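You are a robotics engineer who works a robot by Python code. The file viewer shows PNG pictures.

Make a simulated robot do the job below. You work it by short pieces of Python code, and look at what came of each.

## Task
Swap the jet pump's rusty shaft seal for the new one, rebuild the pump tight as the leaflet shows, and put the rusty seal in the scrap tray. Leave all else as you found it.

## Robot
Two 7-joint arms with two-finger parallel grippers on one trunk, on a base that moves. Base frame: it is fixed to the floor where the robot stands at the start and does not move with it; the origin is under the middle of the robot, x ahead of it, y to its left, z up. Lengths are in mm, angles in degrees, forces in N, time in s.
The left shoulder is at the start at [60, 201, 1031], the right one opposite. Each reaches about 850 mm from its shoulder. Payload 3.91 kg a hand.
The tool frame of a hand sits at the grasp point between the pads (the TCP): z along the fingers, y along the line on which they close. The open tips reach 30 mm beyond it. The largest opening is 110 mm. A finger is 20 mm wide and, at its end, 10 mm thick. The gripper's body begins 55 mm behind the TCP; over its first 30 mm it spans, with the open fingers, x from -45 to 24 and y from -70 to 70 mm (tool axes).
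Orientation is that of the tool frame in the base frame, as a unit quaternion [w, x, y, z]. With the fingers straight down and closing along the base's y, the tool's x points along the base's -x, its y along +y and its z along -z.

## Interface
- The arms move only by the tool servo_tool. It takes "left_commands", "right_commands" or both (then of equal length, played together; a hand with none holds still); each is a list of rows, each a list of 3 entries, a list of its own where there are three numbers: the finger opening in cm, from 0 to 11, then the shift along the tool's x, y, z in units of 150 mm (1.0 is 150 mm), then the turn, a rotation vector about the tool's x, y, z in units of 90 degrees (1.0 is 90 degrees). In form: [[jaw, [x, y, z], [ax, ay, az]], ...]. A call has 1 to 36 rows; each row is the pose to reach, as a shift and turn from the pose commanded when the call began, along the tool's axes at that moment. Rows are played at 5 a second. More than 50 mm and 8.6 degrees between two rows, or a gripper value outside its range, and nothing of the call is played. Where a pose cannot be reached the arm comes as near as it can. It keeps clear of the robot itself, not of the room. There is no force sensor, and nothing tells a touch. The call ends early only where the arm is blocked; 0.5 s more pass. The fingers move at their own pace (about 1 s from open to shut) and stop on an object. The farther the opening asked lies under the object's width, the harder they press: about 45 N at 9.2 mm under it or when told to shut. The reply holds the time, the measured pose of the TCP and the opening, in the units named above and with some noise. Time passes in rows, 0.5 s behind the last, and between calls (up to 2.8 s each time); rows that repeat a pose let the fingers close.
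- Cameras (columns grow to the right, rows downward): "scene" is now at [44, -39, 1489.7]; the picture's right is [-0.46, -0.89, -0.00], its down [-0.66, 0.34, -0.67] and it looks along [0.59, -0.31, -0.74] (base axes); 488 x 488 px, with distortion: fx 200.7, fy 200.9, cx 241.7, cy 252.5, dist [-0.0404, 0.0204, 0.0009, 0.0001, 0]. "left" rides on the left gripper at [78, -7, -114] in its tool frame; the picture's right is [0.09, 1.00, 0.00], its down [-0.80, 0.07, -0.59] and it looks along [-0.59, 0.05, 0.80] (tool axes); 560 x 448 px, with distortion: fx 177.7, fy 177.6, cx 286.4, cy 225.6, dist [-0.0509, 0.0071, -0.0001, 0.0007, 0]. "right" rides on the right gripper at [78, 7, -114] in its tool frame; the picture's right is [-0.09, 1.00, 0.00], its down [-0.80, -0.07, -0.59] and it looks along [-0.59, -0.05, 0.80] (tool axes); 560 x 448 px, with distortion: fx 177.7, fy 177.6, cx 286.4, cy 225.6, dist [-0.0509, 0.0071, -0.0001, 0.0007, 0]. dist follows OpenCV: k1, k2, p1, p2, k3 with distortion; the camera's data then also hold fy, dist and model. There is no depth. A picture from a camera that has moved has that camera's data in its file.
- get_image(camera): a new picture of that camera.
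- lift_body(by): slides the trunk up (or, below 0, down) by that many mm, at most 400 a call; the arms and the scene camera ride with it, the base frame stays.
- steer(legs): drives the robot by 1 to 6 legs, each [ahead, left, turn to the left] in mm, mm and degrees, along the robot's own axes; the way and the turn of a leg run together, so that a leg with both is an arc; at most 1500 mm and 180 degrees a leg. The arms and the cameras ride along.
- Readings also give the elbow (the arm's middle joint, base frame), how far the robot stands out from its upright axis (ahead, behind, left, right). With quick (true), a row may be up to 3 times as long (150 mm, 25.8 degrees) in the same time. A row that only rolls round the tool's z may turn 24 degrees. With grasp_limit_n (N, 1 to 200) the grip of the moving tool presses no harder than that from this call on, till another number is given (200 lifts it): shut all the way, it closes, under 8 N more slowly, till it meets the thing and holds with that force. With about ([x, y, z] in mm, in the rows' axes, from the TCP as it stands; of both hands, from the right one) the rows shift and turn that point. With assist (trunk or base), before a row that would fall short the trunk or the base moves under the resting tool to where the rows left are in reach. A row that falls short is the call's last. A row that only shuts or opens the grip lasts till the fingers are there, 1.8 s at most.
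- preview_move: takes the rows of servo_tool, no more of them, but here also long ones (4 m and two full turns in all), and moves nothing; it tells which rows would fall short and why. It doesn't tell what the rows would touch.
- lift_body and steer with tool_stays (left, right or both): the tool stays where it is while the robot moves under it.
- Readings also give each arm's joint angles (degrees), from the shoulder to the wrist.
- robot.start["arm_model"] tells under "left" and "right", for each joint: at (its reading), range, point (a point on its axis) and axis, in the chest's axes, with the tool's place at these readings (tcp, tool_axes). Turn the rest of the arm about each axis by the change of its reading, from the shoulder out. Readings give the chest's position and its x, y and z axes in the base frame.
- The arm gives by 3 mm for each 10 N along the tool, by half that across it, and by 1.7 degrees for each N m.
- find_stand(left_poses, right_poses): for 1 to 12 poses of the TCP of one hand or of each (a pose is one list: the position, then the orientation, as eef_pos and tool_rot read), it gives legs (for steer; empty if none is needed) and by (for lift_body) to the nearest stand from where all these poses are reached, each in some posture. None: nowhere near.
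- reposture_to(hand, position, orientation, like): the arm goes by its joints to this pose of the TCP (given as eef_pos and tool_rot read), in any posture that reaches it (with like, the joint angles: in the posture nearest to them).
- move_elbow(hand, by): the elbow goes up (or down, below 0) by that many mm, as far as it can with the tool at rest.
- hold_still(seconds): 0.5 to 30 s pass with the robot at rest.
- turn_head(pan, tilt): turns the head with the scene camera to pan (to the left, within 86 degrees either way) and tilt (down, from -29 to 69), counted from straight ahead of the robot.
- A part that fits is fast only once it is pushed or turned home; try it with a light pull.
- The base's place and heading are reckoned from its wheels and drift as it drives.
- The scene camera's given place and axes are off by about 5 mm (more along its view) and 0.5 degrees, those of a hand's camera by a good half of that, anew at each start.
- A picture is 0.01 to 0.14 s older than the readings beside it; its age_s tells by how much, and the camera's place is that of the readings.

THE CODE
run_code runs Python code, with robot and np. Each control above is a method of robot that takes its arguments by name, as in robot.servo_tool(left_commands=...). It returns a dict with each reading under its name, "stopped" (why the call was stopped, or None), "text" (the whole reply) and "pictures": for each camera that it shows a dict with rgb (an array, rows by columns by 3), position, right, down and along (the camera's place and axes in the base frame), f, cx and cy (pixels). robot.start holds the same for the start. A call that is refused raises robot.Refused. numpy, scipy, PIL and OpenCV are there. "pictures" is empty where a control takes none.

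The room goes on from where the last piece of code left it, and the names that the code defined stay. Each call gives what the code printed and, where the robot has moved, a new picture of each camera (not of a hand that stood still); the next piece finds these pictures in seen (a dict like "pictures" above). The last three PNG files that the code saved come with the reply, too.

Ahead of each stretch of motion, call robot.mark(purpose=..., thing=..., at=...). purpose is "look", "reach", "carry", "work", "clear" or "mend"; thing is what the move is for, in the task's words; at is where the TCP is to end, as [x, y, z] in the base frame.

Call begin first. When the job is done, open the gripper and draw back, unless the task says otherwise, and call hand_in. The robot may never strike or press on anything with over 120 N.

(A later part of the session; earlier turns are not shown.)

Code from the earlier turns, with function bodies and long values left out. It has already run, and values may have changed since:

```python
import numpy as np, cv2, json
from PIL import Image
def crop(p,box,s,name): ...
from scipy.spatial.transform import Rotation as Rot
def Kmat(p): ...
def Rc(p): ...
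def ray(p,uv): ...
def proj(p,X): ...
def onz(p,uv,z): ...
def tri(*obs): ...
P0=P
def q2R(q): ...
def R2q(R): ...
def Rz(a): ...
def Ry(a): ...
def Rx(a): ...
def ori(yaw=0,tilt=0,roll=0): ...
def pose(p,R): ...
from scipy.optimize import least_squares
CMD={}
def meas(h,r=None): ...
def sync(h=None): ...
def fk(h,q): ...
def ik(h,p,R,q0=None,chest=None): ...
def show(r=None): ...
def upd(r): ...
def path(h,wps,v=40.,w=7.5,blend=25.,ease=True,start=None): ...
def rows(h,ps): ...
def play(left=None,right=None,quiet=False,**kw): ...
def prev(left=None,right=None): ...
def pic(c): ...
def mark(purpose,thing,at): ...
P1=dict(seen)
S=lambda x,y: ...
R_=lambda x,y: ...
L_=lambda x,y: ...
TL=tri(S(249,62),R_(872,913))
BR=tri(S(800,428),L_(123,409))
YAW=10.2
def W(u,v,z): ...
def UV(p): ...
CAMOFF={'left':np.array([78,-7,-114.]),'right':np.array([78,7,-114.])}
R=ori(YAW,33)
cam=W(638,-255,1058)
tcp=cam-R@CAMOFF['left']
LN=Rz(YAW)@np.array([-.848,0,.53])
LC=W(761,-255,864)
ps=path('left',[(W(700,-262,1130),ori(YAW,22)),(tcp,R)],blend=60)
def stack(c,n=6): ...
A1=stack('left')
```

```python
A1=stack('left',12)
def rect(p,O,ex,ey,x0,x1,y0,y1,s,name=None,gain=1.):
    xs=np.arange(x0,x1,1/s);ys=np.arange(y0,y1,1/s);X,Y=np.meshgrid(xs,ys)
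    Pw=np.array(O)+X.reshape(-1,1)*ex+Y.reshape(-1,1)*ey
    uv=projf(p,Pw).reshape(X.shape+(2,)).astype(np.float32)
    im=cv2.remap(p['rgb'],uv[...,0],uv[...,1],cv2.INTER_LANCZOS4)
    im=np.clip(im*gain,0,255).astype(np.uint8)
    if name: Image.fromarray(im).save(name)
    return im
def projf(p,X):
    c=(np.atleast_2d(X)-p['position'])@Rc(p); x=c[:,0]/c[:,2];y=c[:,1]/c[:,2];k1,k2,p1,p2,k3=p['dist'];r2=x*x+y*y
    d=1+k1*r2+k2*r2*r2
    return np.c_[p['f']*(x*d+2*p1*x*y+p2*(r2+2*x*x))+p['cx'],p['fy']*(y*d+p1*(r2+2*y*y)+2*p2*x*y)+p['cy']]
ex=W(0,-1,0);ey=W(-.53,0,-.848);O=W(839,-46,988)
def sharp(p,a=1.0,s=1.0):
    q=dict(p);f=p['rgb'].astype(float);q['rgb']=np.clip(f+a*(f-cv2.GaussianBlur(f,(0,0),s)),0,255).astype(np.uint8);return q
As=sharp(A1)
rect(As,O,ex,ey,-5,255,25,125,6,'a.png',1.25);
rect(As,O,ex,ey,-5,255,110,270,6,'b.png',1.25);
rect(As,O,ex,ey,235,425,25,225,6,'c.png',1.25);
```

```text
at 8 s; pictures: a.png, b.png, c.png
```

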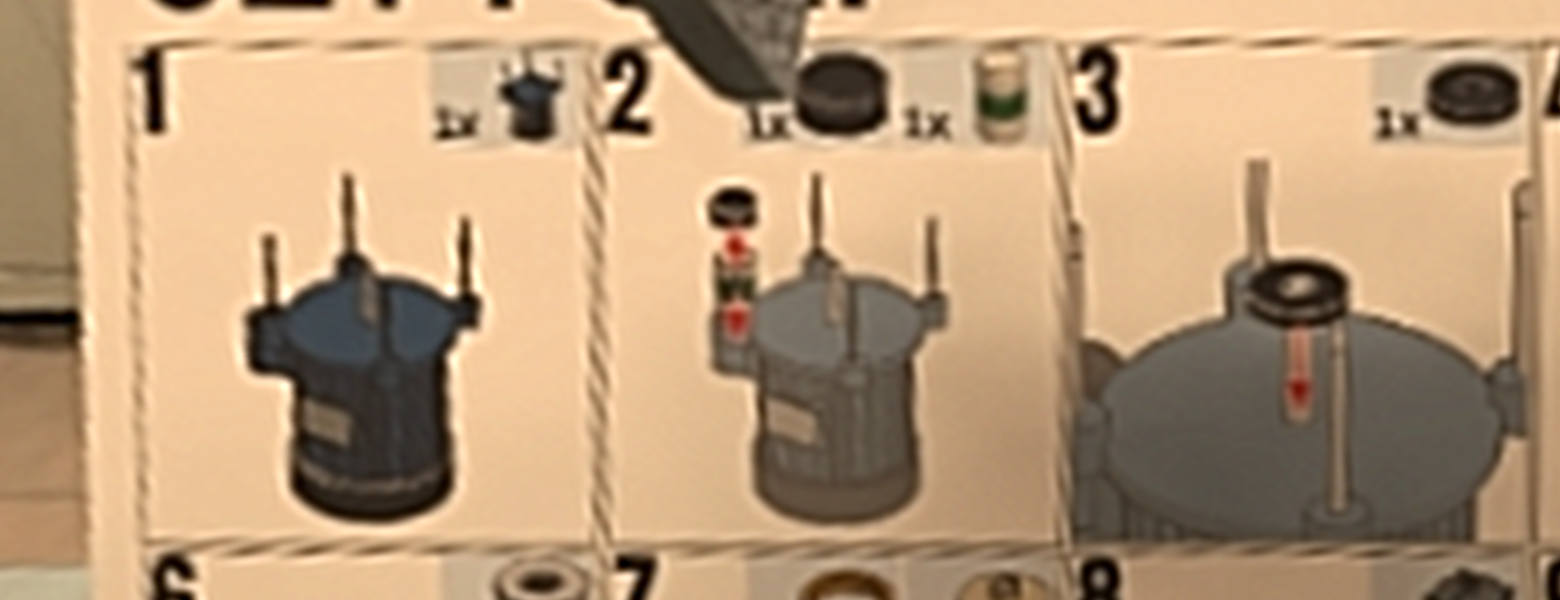

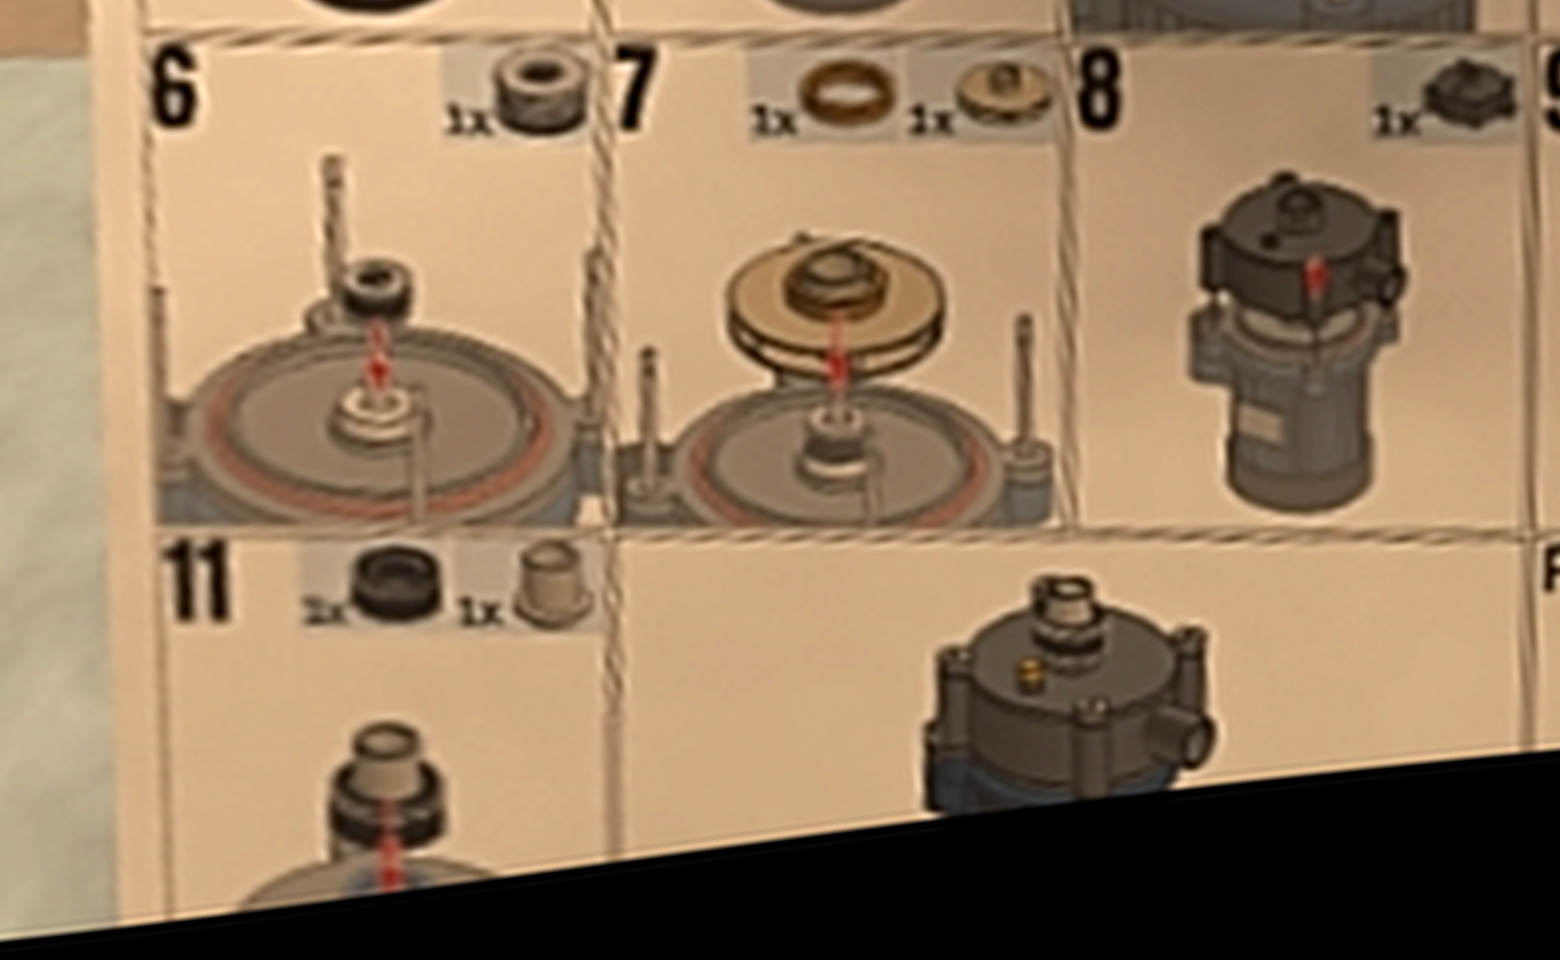

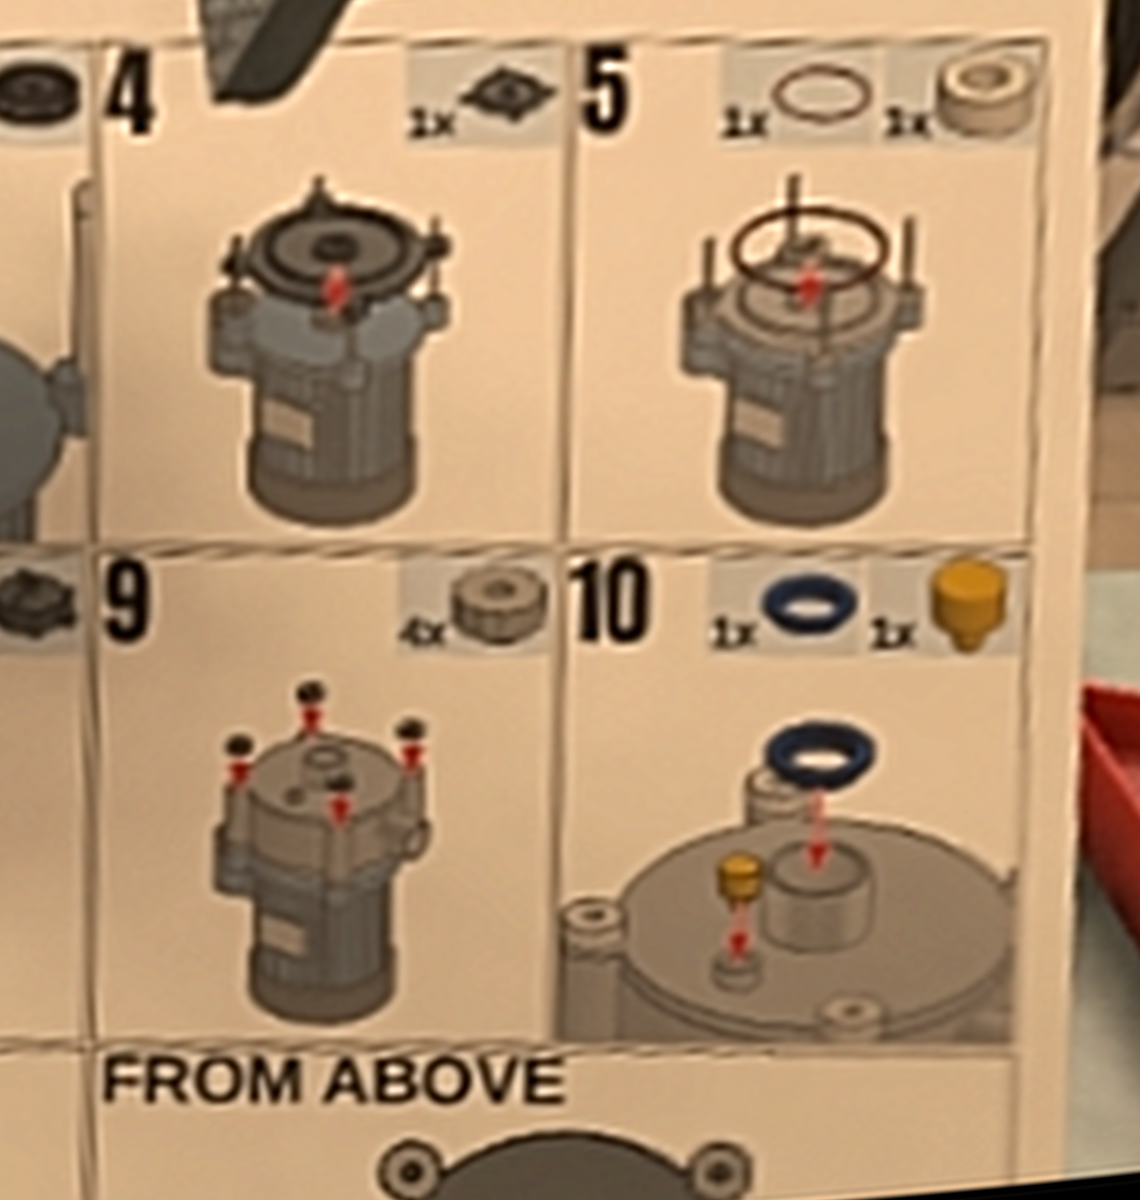

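```python
def tag(p,h,r=None):
    p=dict(p); p['tcp'],p['R']=meas(h,r); return p
A1=tag(A1,'left')
def view(p,box,s,name,pts=None,gain=1.,gamma=1.,lines=None):
    x0,y0,x1,y1=[int(round(b)) for b in box]
    im=np.array(Image.fromarray(p['rgb']).crop((x0,y0,x1,y1)).resize(((x1-x0)*s,(y1-y0)*s),Image.BICUBIC))
    im=np.clip(255*(im*gain/255.)**gamma,0,255).astype(np.uint8).copy()
    f=lambda u:tuple(int(round(c*16)) for c in((u[0]-x0+.5)*s-.5,(u[1]-y0+.5)*s-.5))
    if pts is not None:
        for u in projf(p,np.array(pts,float)): cv2.circle(im,f(u),32,(0,255,0),-1,cv2.LINE_AA,4)
    for L in (lines or []):
        cv2.polylines(im,[np.array([f(u) for u in projf(p,np.array(L,float))],np.int32)],False,(0,255,0),1,cv2.LINE_AA,4)
    if name: Image.fromarray(im).save(name)
    return im
tips=[A1['tcp']+A1['R']@np.array([x,y,z]) for x in(-10,10) for y in(-65,-55,55,65) for z in (30,0)]
view(A1,(170,175,400,265),7,'a.png',tips,gamma=.7)
print(A1['R'].T@(A1['position']-A1['tcp']),(A1['R'].T@Rc(A1)).round(4))
R1=stack('right',8);S1=stack('scene',8)
a=view(R1,(277,157,317,197),12,None);b=view(S1,(312,272,352,312),12,None);c=view(R1,(335,152,375,192),12,None)
Image.fromarray(np.hstack([a,b,c])).save('b.png')
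view(R1,(470,110,560,240),9,'c.png',gamma=.7);
```

```text
[  78.95   -8.32 -114.27] [[ 0.09 -0.8  -0.59]
 [ 1.    0.07  0.05]
 [-0.   -0.6   0.8 ]]
at 8 s; pictures: a.png, b.png, c.png
```

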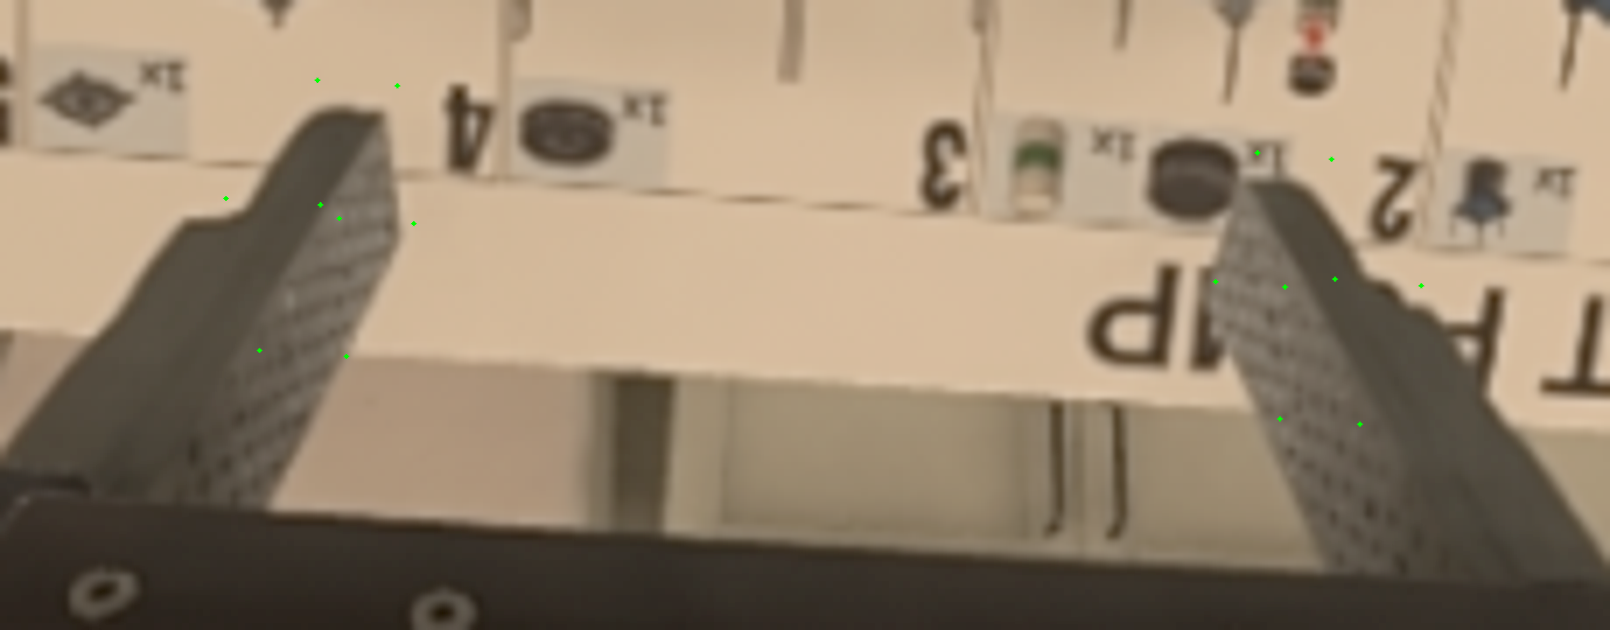

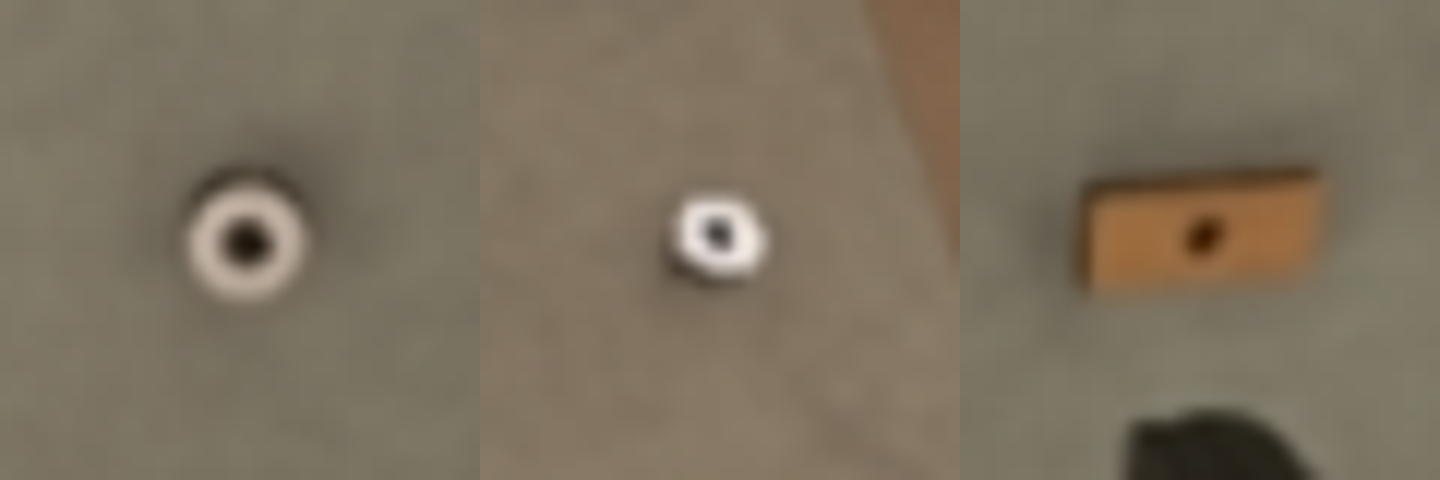

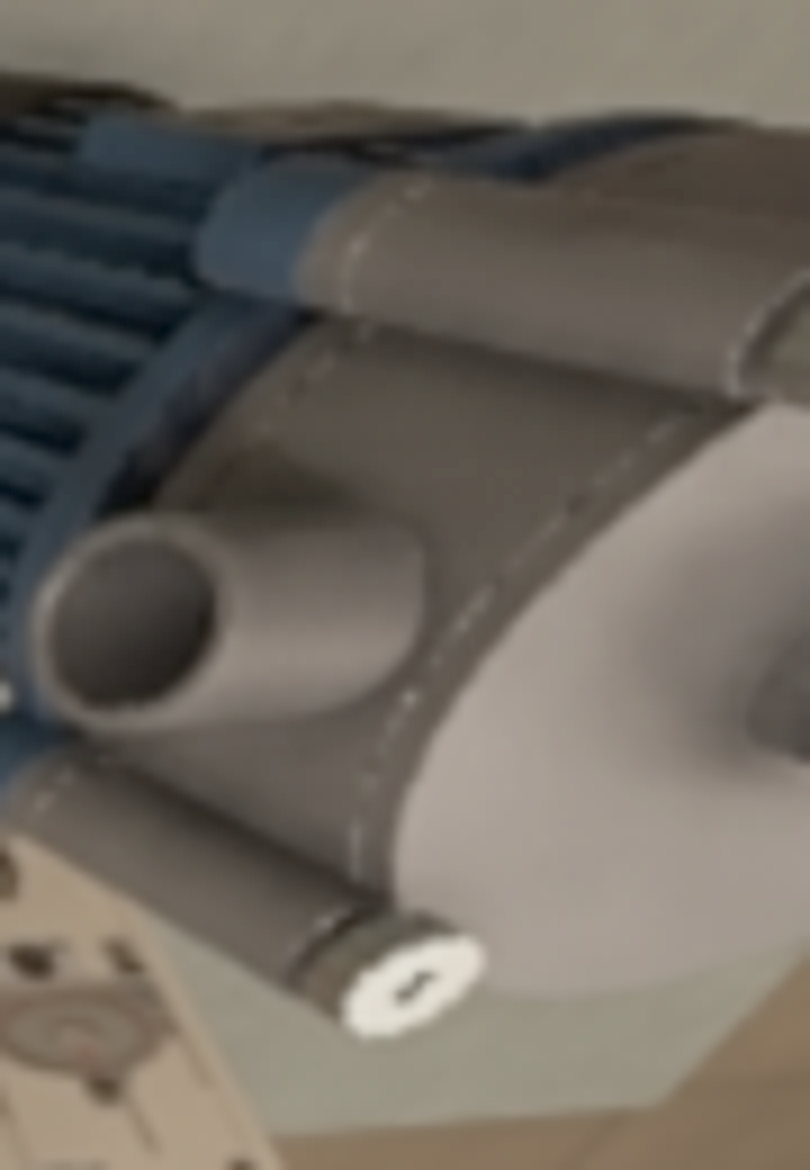

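```python
r=robot.get_image(camera='left');print([k for k in r]);print(r['text'])
NUT={'NL':W(457,-134,1004),'NR':W(456,-265,1004),'FL':W(589,-132,1004),'FR':W(588,-265,1004)}
for n,h in(('FL','left'),('NL','left'),('FR','right'),('NR','right')):
    print(n,ik(h,NUT[n]+[0,0,22],ori(YAW)))
```

```text
['stopped', 'text', 'taken', 'pictures']
taken
FL (array([-22.,  33., -10.,  95., -16.,  59.,  23.]), 0.0)
NL (array([-33.,  16., -13., 121., -19.,  52.,  34.]), 0.0)
FR (array([-46.,  46., -27.,  86.,   1.,  61.,  25.]), 0.0)
NR (array([-61.,  32., -28., 111.,  -2.,  52.,  37.]), 0.0)
at 8 s; pictures: none, as the robot has not moved
```

```python
mark('reach','casing nut (far left)',NUT['FL']+[0,0,22])
ps=path('left',[(W(700,-215,1090),ori(-20,16),45),(W(615,-160,1125),ori(-75),45)],blend=50,w=8.3)
play(left=ps)
B1=stack('left',4)
ps=path('left',[(NUT['FL']+[0,0,70],ori(-178),45)],w=20)
try: play(left=ps)
except robot.Refused as e:
    print('refused',e); play(left=path('left',[(NUT['FL']+[0,0,70],ori(-178),45)],w=8.3))
B2=stack('left',4)
view(B1,(0,0,560,300),3,'a.png',list(NUT.values()));view(B2,(0,0,560,300),3,'b.png',list(NUT.values()));
```

```text
t 11.1 stopped None base [158.8, -238.6, 9.8] chest z 1100.3
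  left [ 630.6  -47.6 1124.3] w 45.1 err [-3.   1.  -0.7] [-0.  -0.   0.1] q [-11.3, 32.0, 15.5, 78.7, -26.6, 80.4, -52.9]
  right [ 558.7 -608.6 1157.3] w 110.0 err [-0.2  0.4  0.2] [-0.1 -0.   0. ] q [-19.8, -3.2, -43.5, 94.3, -20.7, 80.3, -21.7]
refused row 1 steps farther than a row can; nothing moved
t 14.3 stopped None base [158.8, -238.6, 9.8] chest z 1100.3
  left [ 600.3  -23.9 1074.4] w 45.1 err [-2.8  1.7  0.4] [ 0.3 -0.3  0.1] q [6.4, 31.6, 33.6, 91.8, -37.0, 74.0, -149.1]
  right [ 557.9 -607.5 1157. ] w 110.0 err [-1.   1.5 -0.1] [-0.1 -0.   0. ] q [-19.8, -3.2, -43.5, 94.3, -20.7, 80.3, -21.7]
at 14 s; pictures: scene, left, a.png, b.png
```

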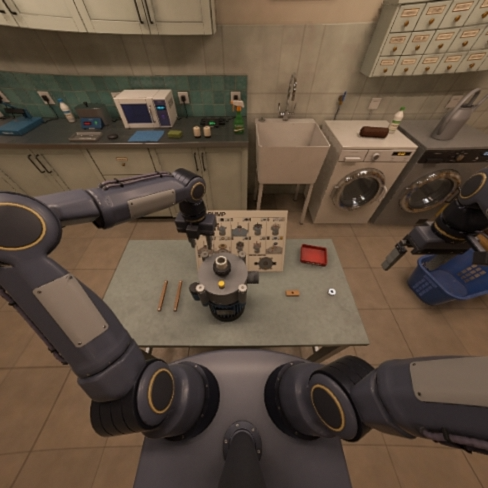

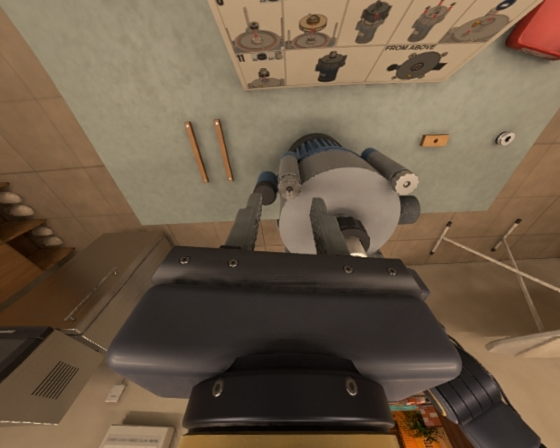

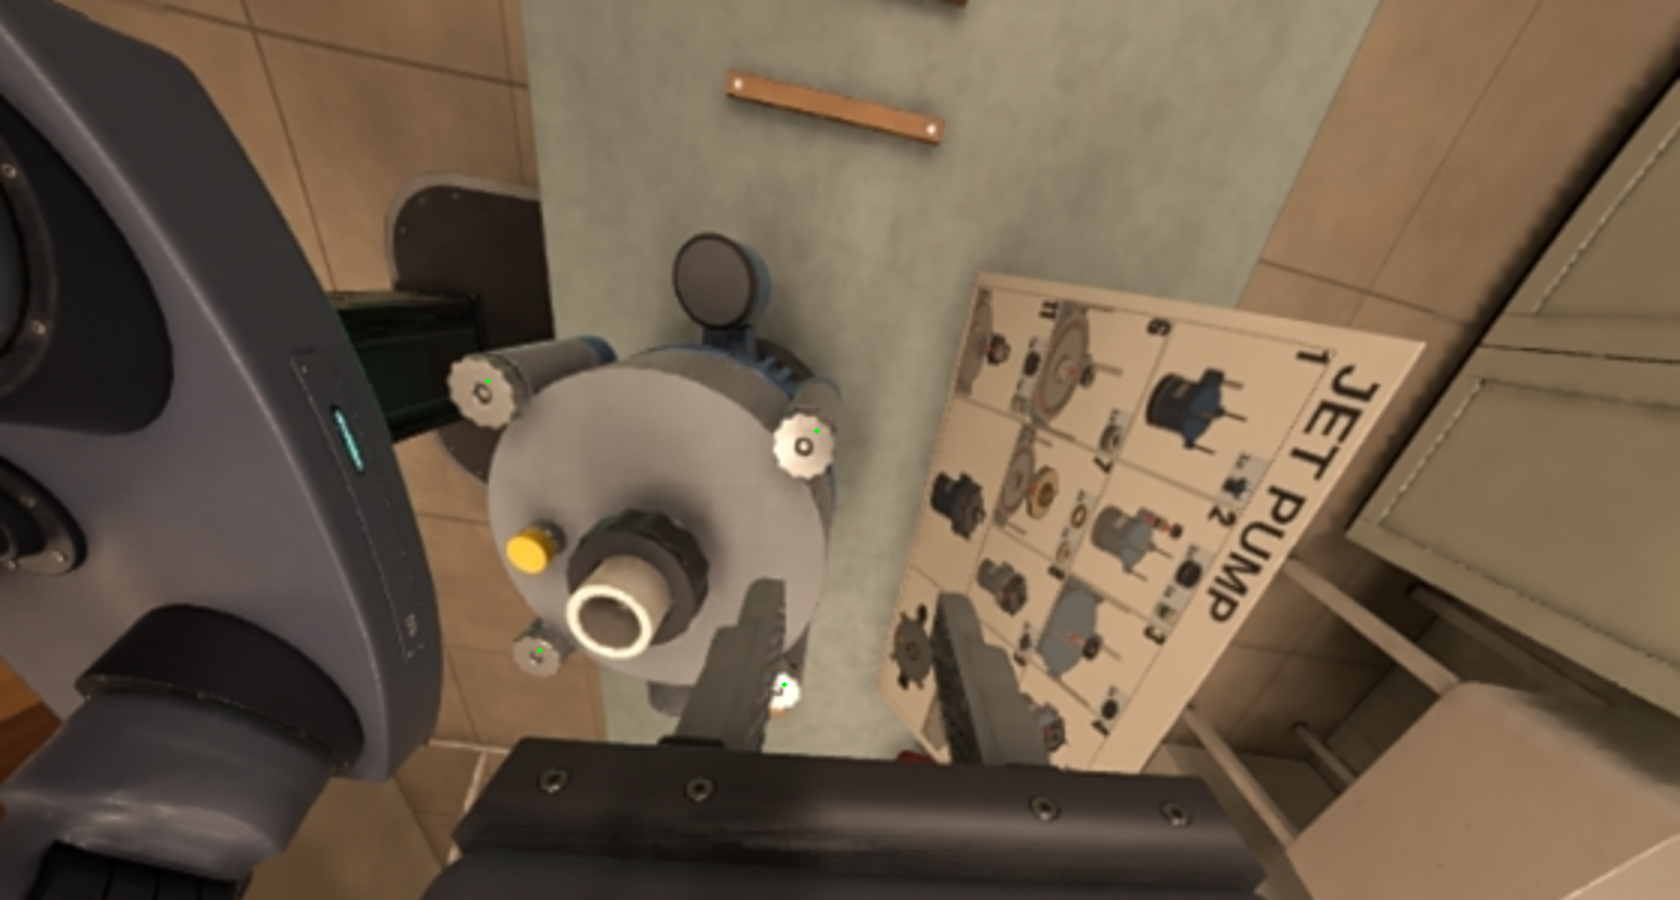

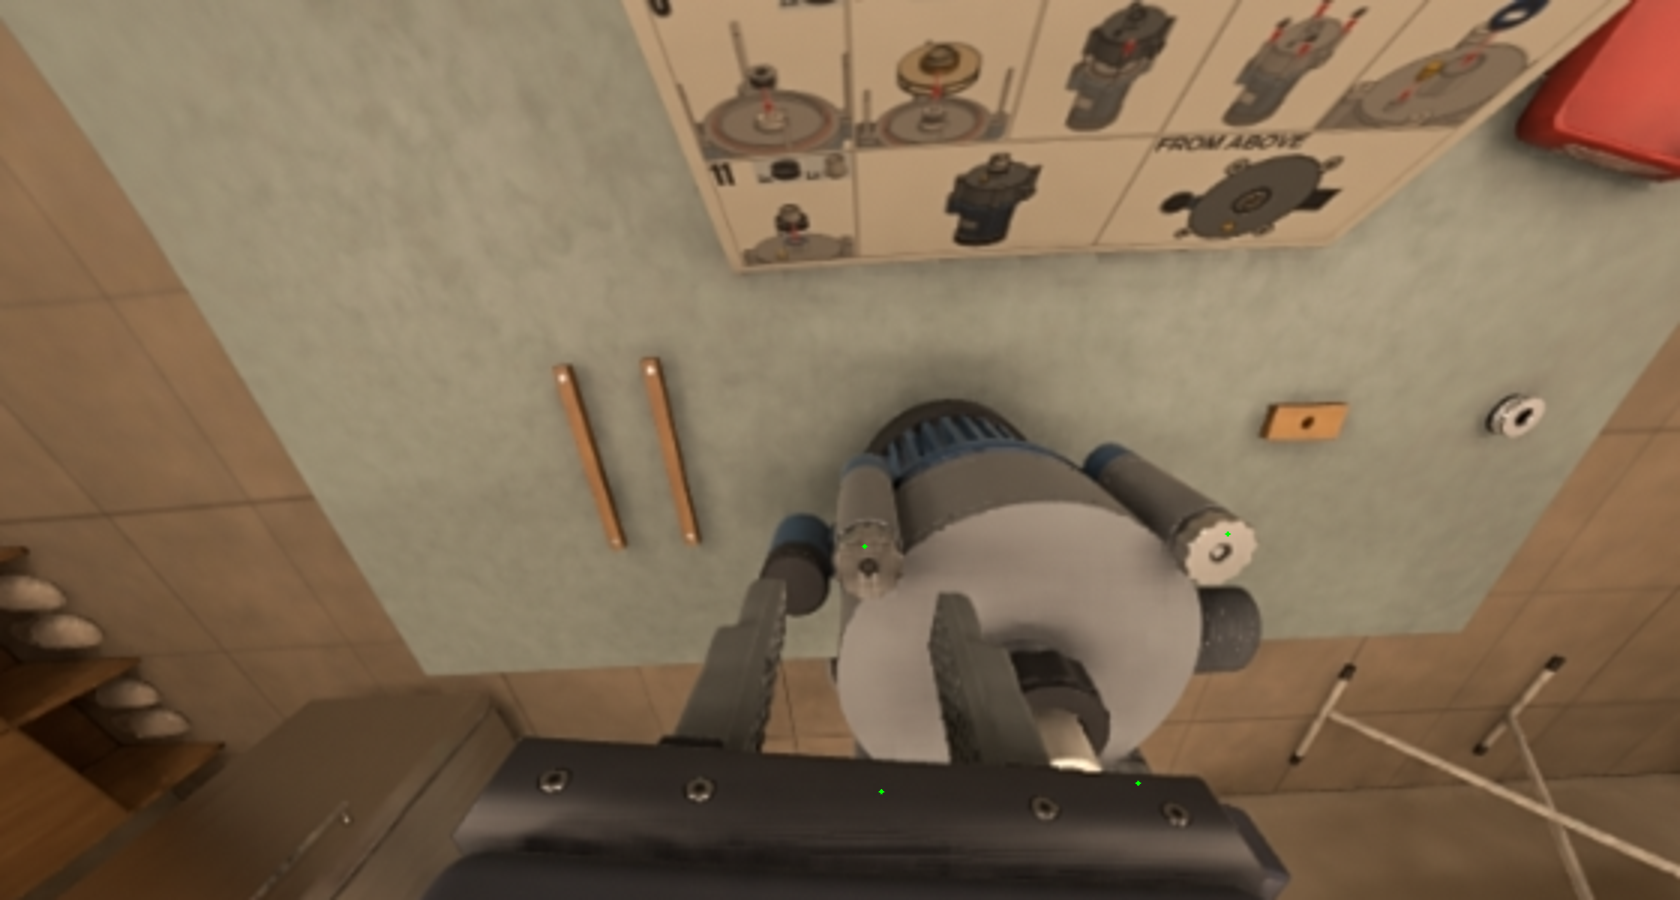

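```python
B2=stack('left',6); S2=stack('scene',6); R2=stack('right',6)
IM={'L1':('left',P1['left']),'A1':('left',A1),'B1':('left',B1),'B2':('left',B2),'S1':('scene',S1),'S2':('scene',S2),'R1':('right',R1)}
g=lambda x,y,s,x0=0,y0=0:(x0+(x+.5)/s-.5,y0+(y+.5)/s-.5)
OBS={}
def add(im,s,x0,y0,**kw):
    for k,v in kw.items(): OBS[(im,k)]=np.array(g(v[0],v[1],s,x0,y0))
add('B1',3,0,0,NL=(483,391),FL=(804,446),NR=(537,655),yel=(528,552),inl=(608,620),b1n=(738,84),b1f=(931,129))
add('B2',3,0,0,FL=(868,567),FR=(1220,551),key=(1308,423),seal=(1523,416),b1n=(690,537),b1f=(651,369),b2n=(616,541),b2f=(563,378))
add('L1',5,220,105,NL=(880,198),NR=(523,157),FL=(753,511),FR=(460,489),yel=(700,212),inl=(698,411),key=(71,244),b2n=(968,210),b2f=(878,402))
OBS[('L1','seal')]=np.array([180,151.])
add('S1',6,150,200,NL=(300,525),NR=(554,525),FL=(326,324),FR=(551,323),yel=(426,500),inl=(426,360),key=(854,555),seal=(1091,549))
add('S2',6,150,200,b1n=(150,655),b1f=(184,490),b2n=(54,655),b2f=(98,490))
add('R1',5,350,100,FR=(830,597),key=(26,357)); OBS[('R1','seal')]=np.array([297,177.])
def refine(p,uv,kind,rad):
    G=p['rgb'].astype(np.float32); G=(G[...,0]-G[...,2]) if kind=='yel' else G.mean(2)
    uv=np.array(uv,float);s=8
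    for it in range(6):
        o=np.arange(-rad*s,rad*s+1)/s;X,Y=np.meshgrid(o,o)
        Z=cv2.remap(G,(X+uv[0]).astype(np.float32),(Y+uv[1]).astype(np.float32),cv2.INTER_CUBIC);M=X*X+Y*Y<=rad*rad
        if kind=='dark': w=np.clip(np.percentile(Z[M],55)-Z,0,None)
        elif kind=='spot': w=np.clip(Z-np.percentile(Z[M],70),0,None)
        else:
            b=(Z>(np.percentile(Z[M],10)+np.percentile(Z[M],90))/2)&M
            from scipy.ndimage import binary_fill_holes
            w=binary_fill_holes(b).astype(float)
        w=w*M; uv=uv+[(w*X).sum()/w.sum(),(w*Y).sum()/w.sum()]
    return uv
def tiles(keys,name,half=13,s=7,nc=9,X=None):
    T=[]
    for k in keys:
        p=IM[k[0]][1];uv=OBS[k];n=2*half*s
        o=(np.arange(n)-n/2+.5)/s;Xg,Yg=np.meshgrid(o+uv[0],o+uv[1])
        t=cv2.remap(p['rgb'],Xg.astype(np.float32),Yg.astype(np.float32),cv2.INTER_CUBIC)
        cv2.circle(t,(n//2,n//2),2,(0,255,0),-1);cv2.putText(t,' '.join(k),(2,12),0,.45,(0,255,255),1);T.append(t)
    while len(T)%nc:T.append(T[0]*0)
    Image.fromarray(np.vstack([np.hstack(T[i:i+nc]) for i in range(0,len(T),nc)])).save(name)
for k in OBS:
    p=IM[k[0]][1];f=k[1];sc=k[0][0]=='S'
    if f in NUT: OBS[k]=refine(p,OBS[k],'dark',2 if sc else 4 if k[0]=='B2' else 3.3)
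    elif f in('key','seal'): OBS[k]=refine(p,OBS[k],'dark',2 if sc else 3)
    elif f[0]=='b': OBS[k]=refine(p,OBS[k],'spot',2)
    elif f=='yel': OBS[k]=refine(p,OBS[k],'ring',5 if sc else 9) if not sc else OBS[k]
    elif f=='inl': pass
tiles(list(OBS),'a.png')
```

```text
at 14 s; pictures: a.png
```

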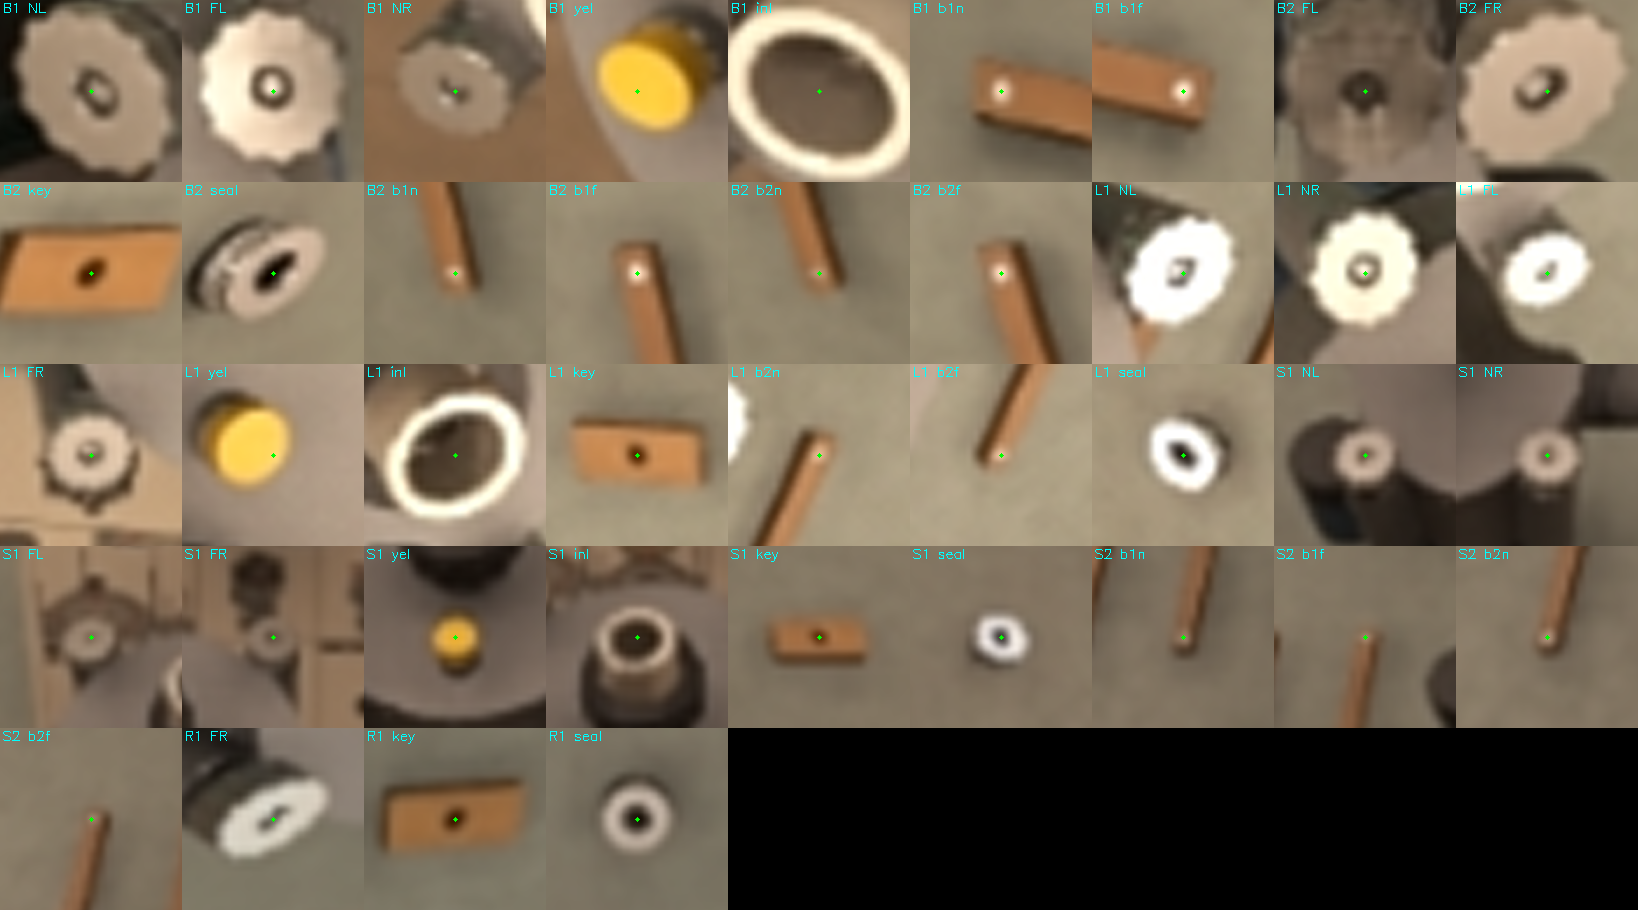

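```python
for k,d in {('B1','NL'):(4,2),('B1','FL'):(-1,-3),('B1','yel'):(7,-5),('L1','yel'):(-22,-8),('B2','FR'):(-6,-2),('L1','NL'):(-2,-3),('L1','NR'):(0,-4),('L1','FL'):(-1,-4),('L1','FR'):(0,-3),('B2','FL'):(-3,0),('B1','inl'):(2,0),('B1','NR'):(-1,-3)}.items(): OBS[k]=OBS[k]+np.array(d)/7
# leaflet patches matched against A1
LP={}
for i,x in enumerate((52,130,210,290,365)):
    for j,y in enumerate((85,165)): LP[f'lf{i}{j}']=(x,y)
for i,x in enumerate((22,100,178,256,336)):
    for j,y in enumerate((42,126)): LP[f'ln{i}{j}']=(x,y)
def leafmatch(name,thr=.8,srch=14):
    p=IM[name][1];n=0
    for k,(x,y) in LP.items():
        hw=24 if k[1]=='f' else 16
        t=cv2.GaussianBlur(rect(A1,O,ex,ey,x-hw,x+hw,y-hw,y+hw,2).mean(2).astype(np.float32),(0,0),2.5)
        im=rect(p,O,ex,ey,x-hw-srch,x+hw+srch,y-hw-srch,y+hw+srch,2).mean(2).astype(np.float32)
        if im.min()==0: continue
        c=cv2.matchTemplate(im,t,cv2.TM_CCOEFF_NORMED);_,m,_,(a,b)=cv2.minMaxLoc(c)
        if m<thr or not(0<a<c.shape[1]-1 and 0<b<c.shape[0]-1): continue
        da=(c[b,a-1]-c[b,a+1])/(2*(c[b,a-1]-2*m+c[b,a+1]));db=(c[b-1,a]-c[b+1,a])/(2*(c[b-1,a]-2*m+c[b+1,a]))
        OBS[(name,k)]=projf(p,O+(x+(a+da)/2-srch)*ex+(y+(b+db)/2-srch)*ey)[0];OBS[('A1',k)]=projf(A1,O+x*ex+y*ey)[0];n+=1
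    return n
for n in('B1','B2','L1','S2','R1'): print(n,leafmatch(n,.85))
DEL={c:np.zeros(6) for c in('left','right','scene')}
def cor(p,c,d=None):
    d=DEL[c] if d is None else d
    R0=Rc(p);U,_,Vt=np.linalg.svd(R0);R0=U@Vt
    R=R0@Rot.from_rotvec(np.radians(d[3:])).as_matrix();q=dict(p)
    q['position']=np.array(p['position'])+R0@d[:3];q['right'],q['down'],q['along']=R.T;return q
def BA(verbose=True):
    fs=sorted({k[1] for k in OBS if sum(1 for m in OBS if m[1]==k[1])>1});ims=sorted({k[0] for k in OBS});cs=['left','right','scene']
    X0=np.array([tri(*[(cor(IM[k[0]][1],IM[k[0]][0]),OBS[k]) for k in OBS if k[1]==f])[0] for f in fs])
    by={i:[k for k in OBS if k[0]==i and k[1] in fs] for i in ims}
    sig={'left':np.array([2,2,2.5,.3,.3,.3]),'right':np.array([2,2,2.5,.3,.3,.3]),'scene':np.array([4,4,7,.5,.5,.5])};sp=np.array([.3,.3,.3,.05,.05,.05])
    def un(x): return dict(zip(cs,x[:18].reshape(3,6))),x[18:18+6*len(ims)].reshape(-1,6),x[18+6*len(ims):].reshape(-1,3)
    def f(x):
        D,E,X=un(x);r=[]
        for n,i in enumerate(ims):
            c,p=IM[i]
            r.append(((projf(cor(p,c,D[c]+E[n]),X[[fs.index(k[1]) for k in by[i]]])-np.array([OBS[k] for k in by[i]]))/.3).ravel())
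        return np.concatenate(r+[D[c]/sig[c] for c in cs]+[(E/sp).ravel()])
    s=least_squares(f,np.r_[np.concatenate([DEL[c] for c in cs]),np.zeros(6*len(ims)),X0.ravel()],loss='soft_l1',f_scale=2)
    D,E,X=un(s.x);sd=np.sqrt(np.diag(np.linalg.inv(s.jac.T@s.jac)));Ds,_,Xs=un(sd)
    DEL.update(D);i0=0
    for n,i in enumerate(ims):
        r=s.fun[i0:i0+2*len(by[i])]*.3;i0+=len(r)
        if verbose: print(i,len(by[i]),'rms',r.std().round(2),'max',by[i][np.abs(r).argmax()//2][1],np.abs(r).max().round(2),E[n])
    for c in cs: print(c,D[c],Ds[c])
    for n,k in enumerate(fs):
        if k[0]!='l': print(k,X[n].round(1),UV(X[n]),Xs[n].round(1))
    return dict(zip(fs,X))
X=BA()
```

```text
B1 12
B2 0
L1 13
S2 13
R1 10
A1 19 rms 0.04 max lf20 0.11 [-0.1   0.02  0.01 -0.   -0.01 -0.02]
B1 19 rms 0.09 max lf21 0.25 [-0.09 -0.23 -0.36  0.06 -0.01  0.04]
B2 8 rms 0.11 max b1n 0.24 [ 0.25 -0.04  0.16 -0.02  0.02  0.  ]
L1 23 rms 0.1 max NL 0.39 [-0.04  0.2   0.11 -0.04  0.   -0.01]
R1 13 rms 0.07 max ln00 0.22 [ 0.01 -0.02  0.01  0.   -0.   -0.  ]
S1 8 rms 0.13 max inl 0.28 [ 0.01  0.01 -0.01 -0.    0.   -0.01]
S2 17 rms 0.08 max b2f 0.2 [-0.01 -0.01 -0.    0.   -0.    0.01]
left [ 0.1  -2.66 -3.55 -0.14  0.2   0.22] [0.38 0.97 0.75 0.08 0.07 0.08]
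right [ 0.29 -0.86  1.03  0.1  -0.07 -0.05] [1.61 1.49 1.58 0.14 0.13 0.12]
scene [ 0.09  1.22 -9.36 -0.1   0.22  0.15] [1.89 2.39 1.98 0.16 0.13 0.12]
FL [ 599.3  -28.8 1005.4] [ 584.7 -134.5 1005.4] [0.4 0.4 1.6]
FR [ 621.9 -158.7 1005.9] [ 584.  -266.3 1005.9] [0.4 0.5 1.3]
NL [ 470.1  -51.8 1004.8] [ 453.5 -134.3 1004.8] [0.6 0.6 1.5]
NR [ 492.9 -180.9 1004.1] [ 453.  -265.3 1004.1] [0.5 0.6 1.5]
b1f [617.3 137.  734. ] [631.8  25.5 734. ] [0.7 1.2 3.4]
b1n [485.4 114.4 729.9] [498.   26.6 729.9] [0.9 1.  3. ]
b2f [604.8 207.7 731.1] [632.   97.3 731.1] [0.8 1.7 3.1]
b2n [473.1 183.2 730.9] [498.1  96.5 730.9] [0.9 1.5 2.7]
inl [ 546.  -104.6 1057.7] [ 518.8 -199.6 1057.7] [0.5 0.5 1.4]
key [ 648.7 -386.7  731.5] [ 570.  -495.5  731.5] [0.8 0.9 2. ]
seal [ 681.3 -563.6  736. ] [ 570.8 -675.3  736. ] [1.1 1.3 2.1]
yel [ 492.1 -114.6 1012.7] [ 464.1 -199.9 1012.7] [0.5 0.5 1.4]
at 14 s; pictures: none, as the robot has not moved
```

```python
def circ(c,r,z=None,n=48):
    a=np.linspace(0,2*np.pi,n+1);c=np.array(c,float)
    return np.c_[c[0]+r*np.cos(a),c[1]+r*np.sin(a),np.full(n+1,c[2] if z is None else z)]
def around(p,X,half,s,**kw):
    u=projf(p,np.array(X,float))[0].round();return view(p,(u[0]-half,u[1]-half,u[0]+half,u[1]+half),s,None,**kw)
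def save(ims,name,nc=None):
    nc=nc or len(ims);ims=list(ims)
    while len(ims)%nc: ims.append(ims[0]*0)
    Image.fromarray(np.vstack([np.hstack(ims[i:i+nc]) for i in range(0,len(ims),nc)])).save(name)
for k in NUT: NUT[k]=np.r_[X[k][:2],1005.]
PC=np.mean([NUT[k] for k in NUT],0)[:2];print(PC)
b2=cor(B2,'left');r1=cor(R2,'right');b1=cor(B1,'left')
T=[]
for p,k in((b2,'FR'),(r1,'FR'),(b1,'NL')):
    c=X[k];T.append(around(p,c-[0,0,6],22,12,gamma=.7))
for p,k in((b2,'FR'),(r1,'FR'),(b1,'NL')):
    c=X[k];T.append(around(p,c-[0,0,6],22,12,gamma=.7,lines=[circ(c,12),circ(c,12,c[2]-12)]))
save(T,'a.png',3)
MOUNT={}
for h,p in(('left',P0['left']),('right',P0['right'])):
    t,R=meas(h,robot.start);print(R.T@(p['position']-t),(R.T@Rc(p)).round(4))
t,R=CMD['left'][:2]
tips=[t+R@np.array([x,y,z]) for x in(-10,10) for y in(-32.5,-22.5,22.5,32.5) for z in (30,0)]
view(b2,(220,165,360,260),10,'b.png',tips,gamma=.7);
print(R.T@(B2['position']-t))
```

```text
[ 546.05 -105.04]
[  78.41   -7.24 -114.5 ] [[ 0.09 -0.8  -0.59]
 [ 1.    0.07  0.05]
 [-0.   -0.59  0.8 ]]
[  75.76    7.43 -114.58] [[-0.09 -0.8  -0.59]
 [ 1.   -0.07 -0.05]
 [ 0.   -0.6   0.8 ]]
[  75.53   -7.18 -115.3 ]
at 14 s; pictures: a.png, b.png
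```

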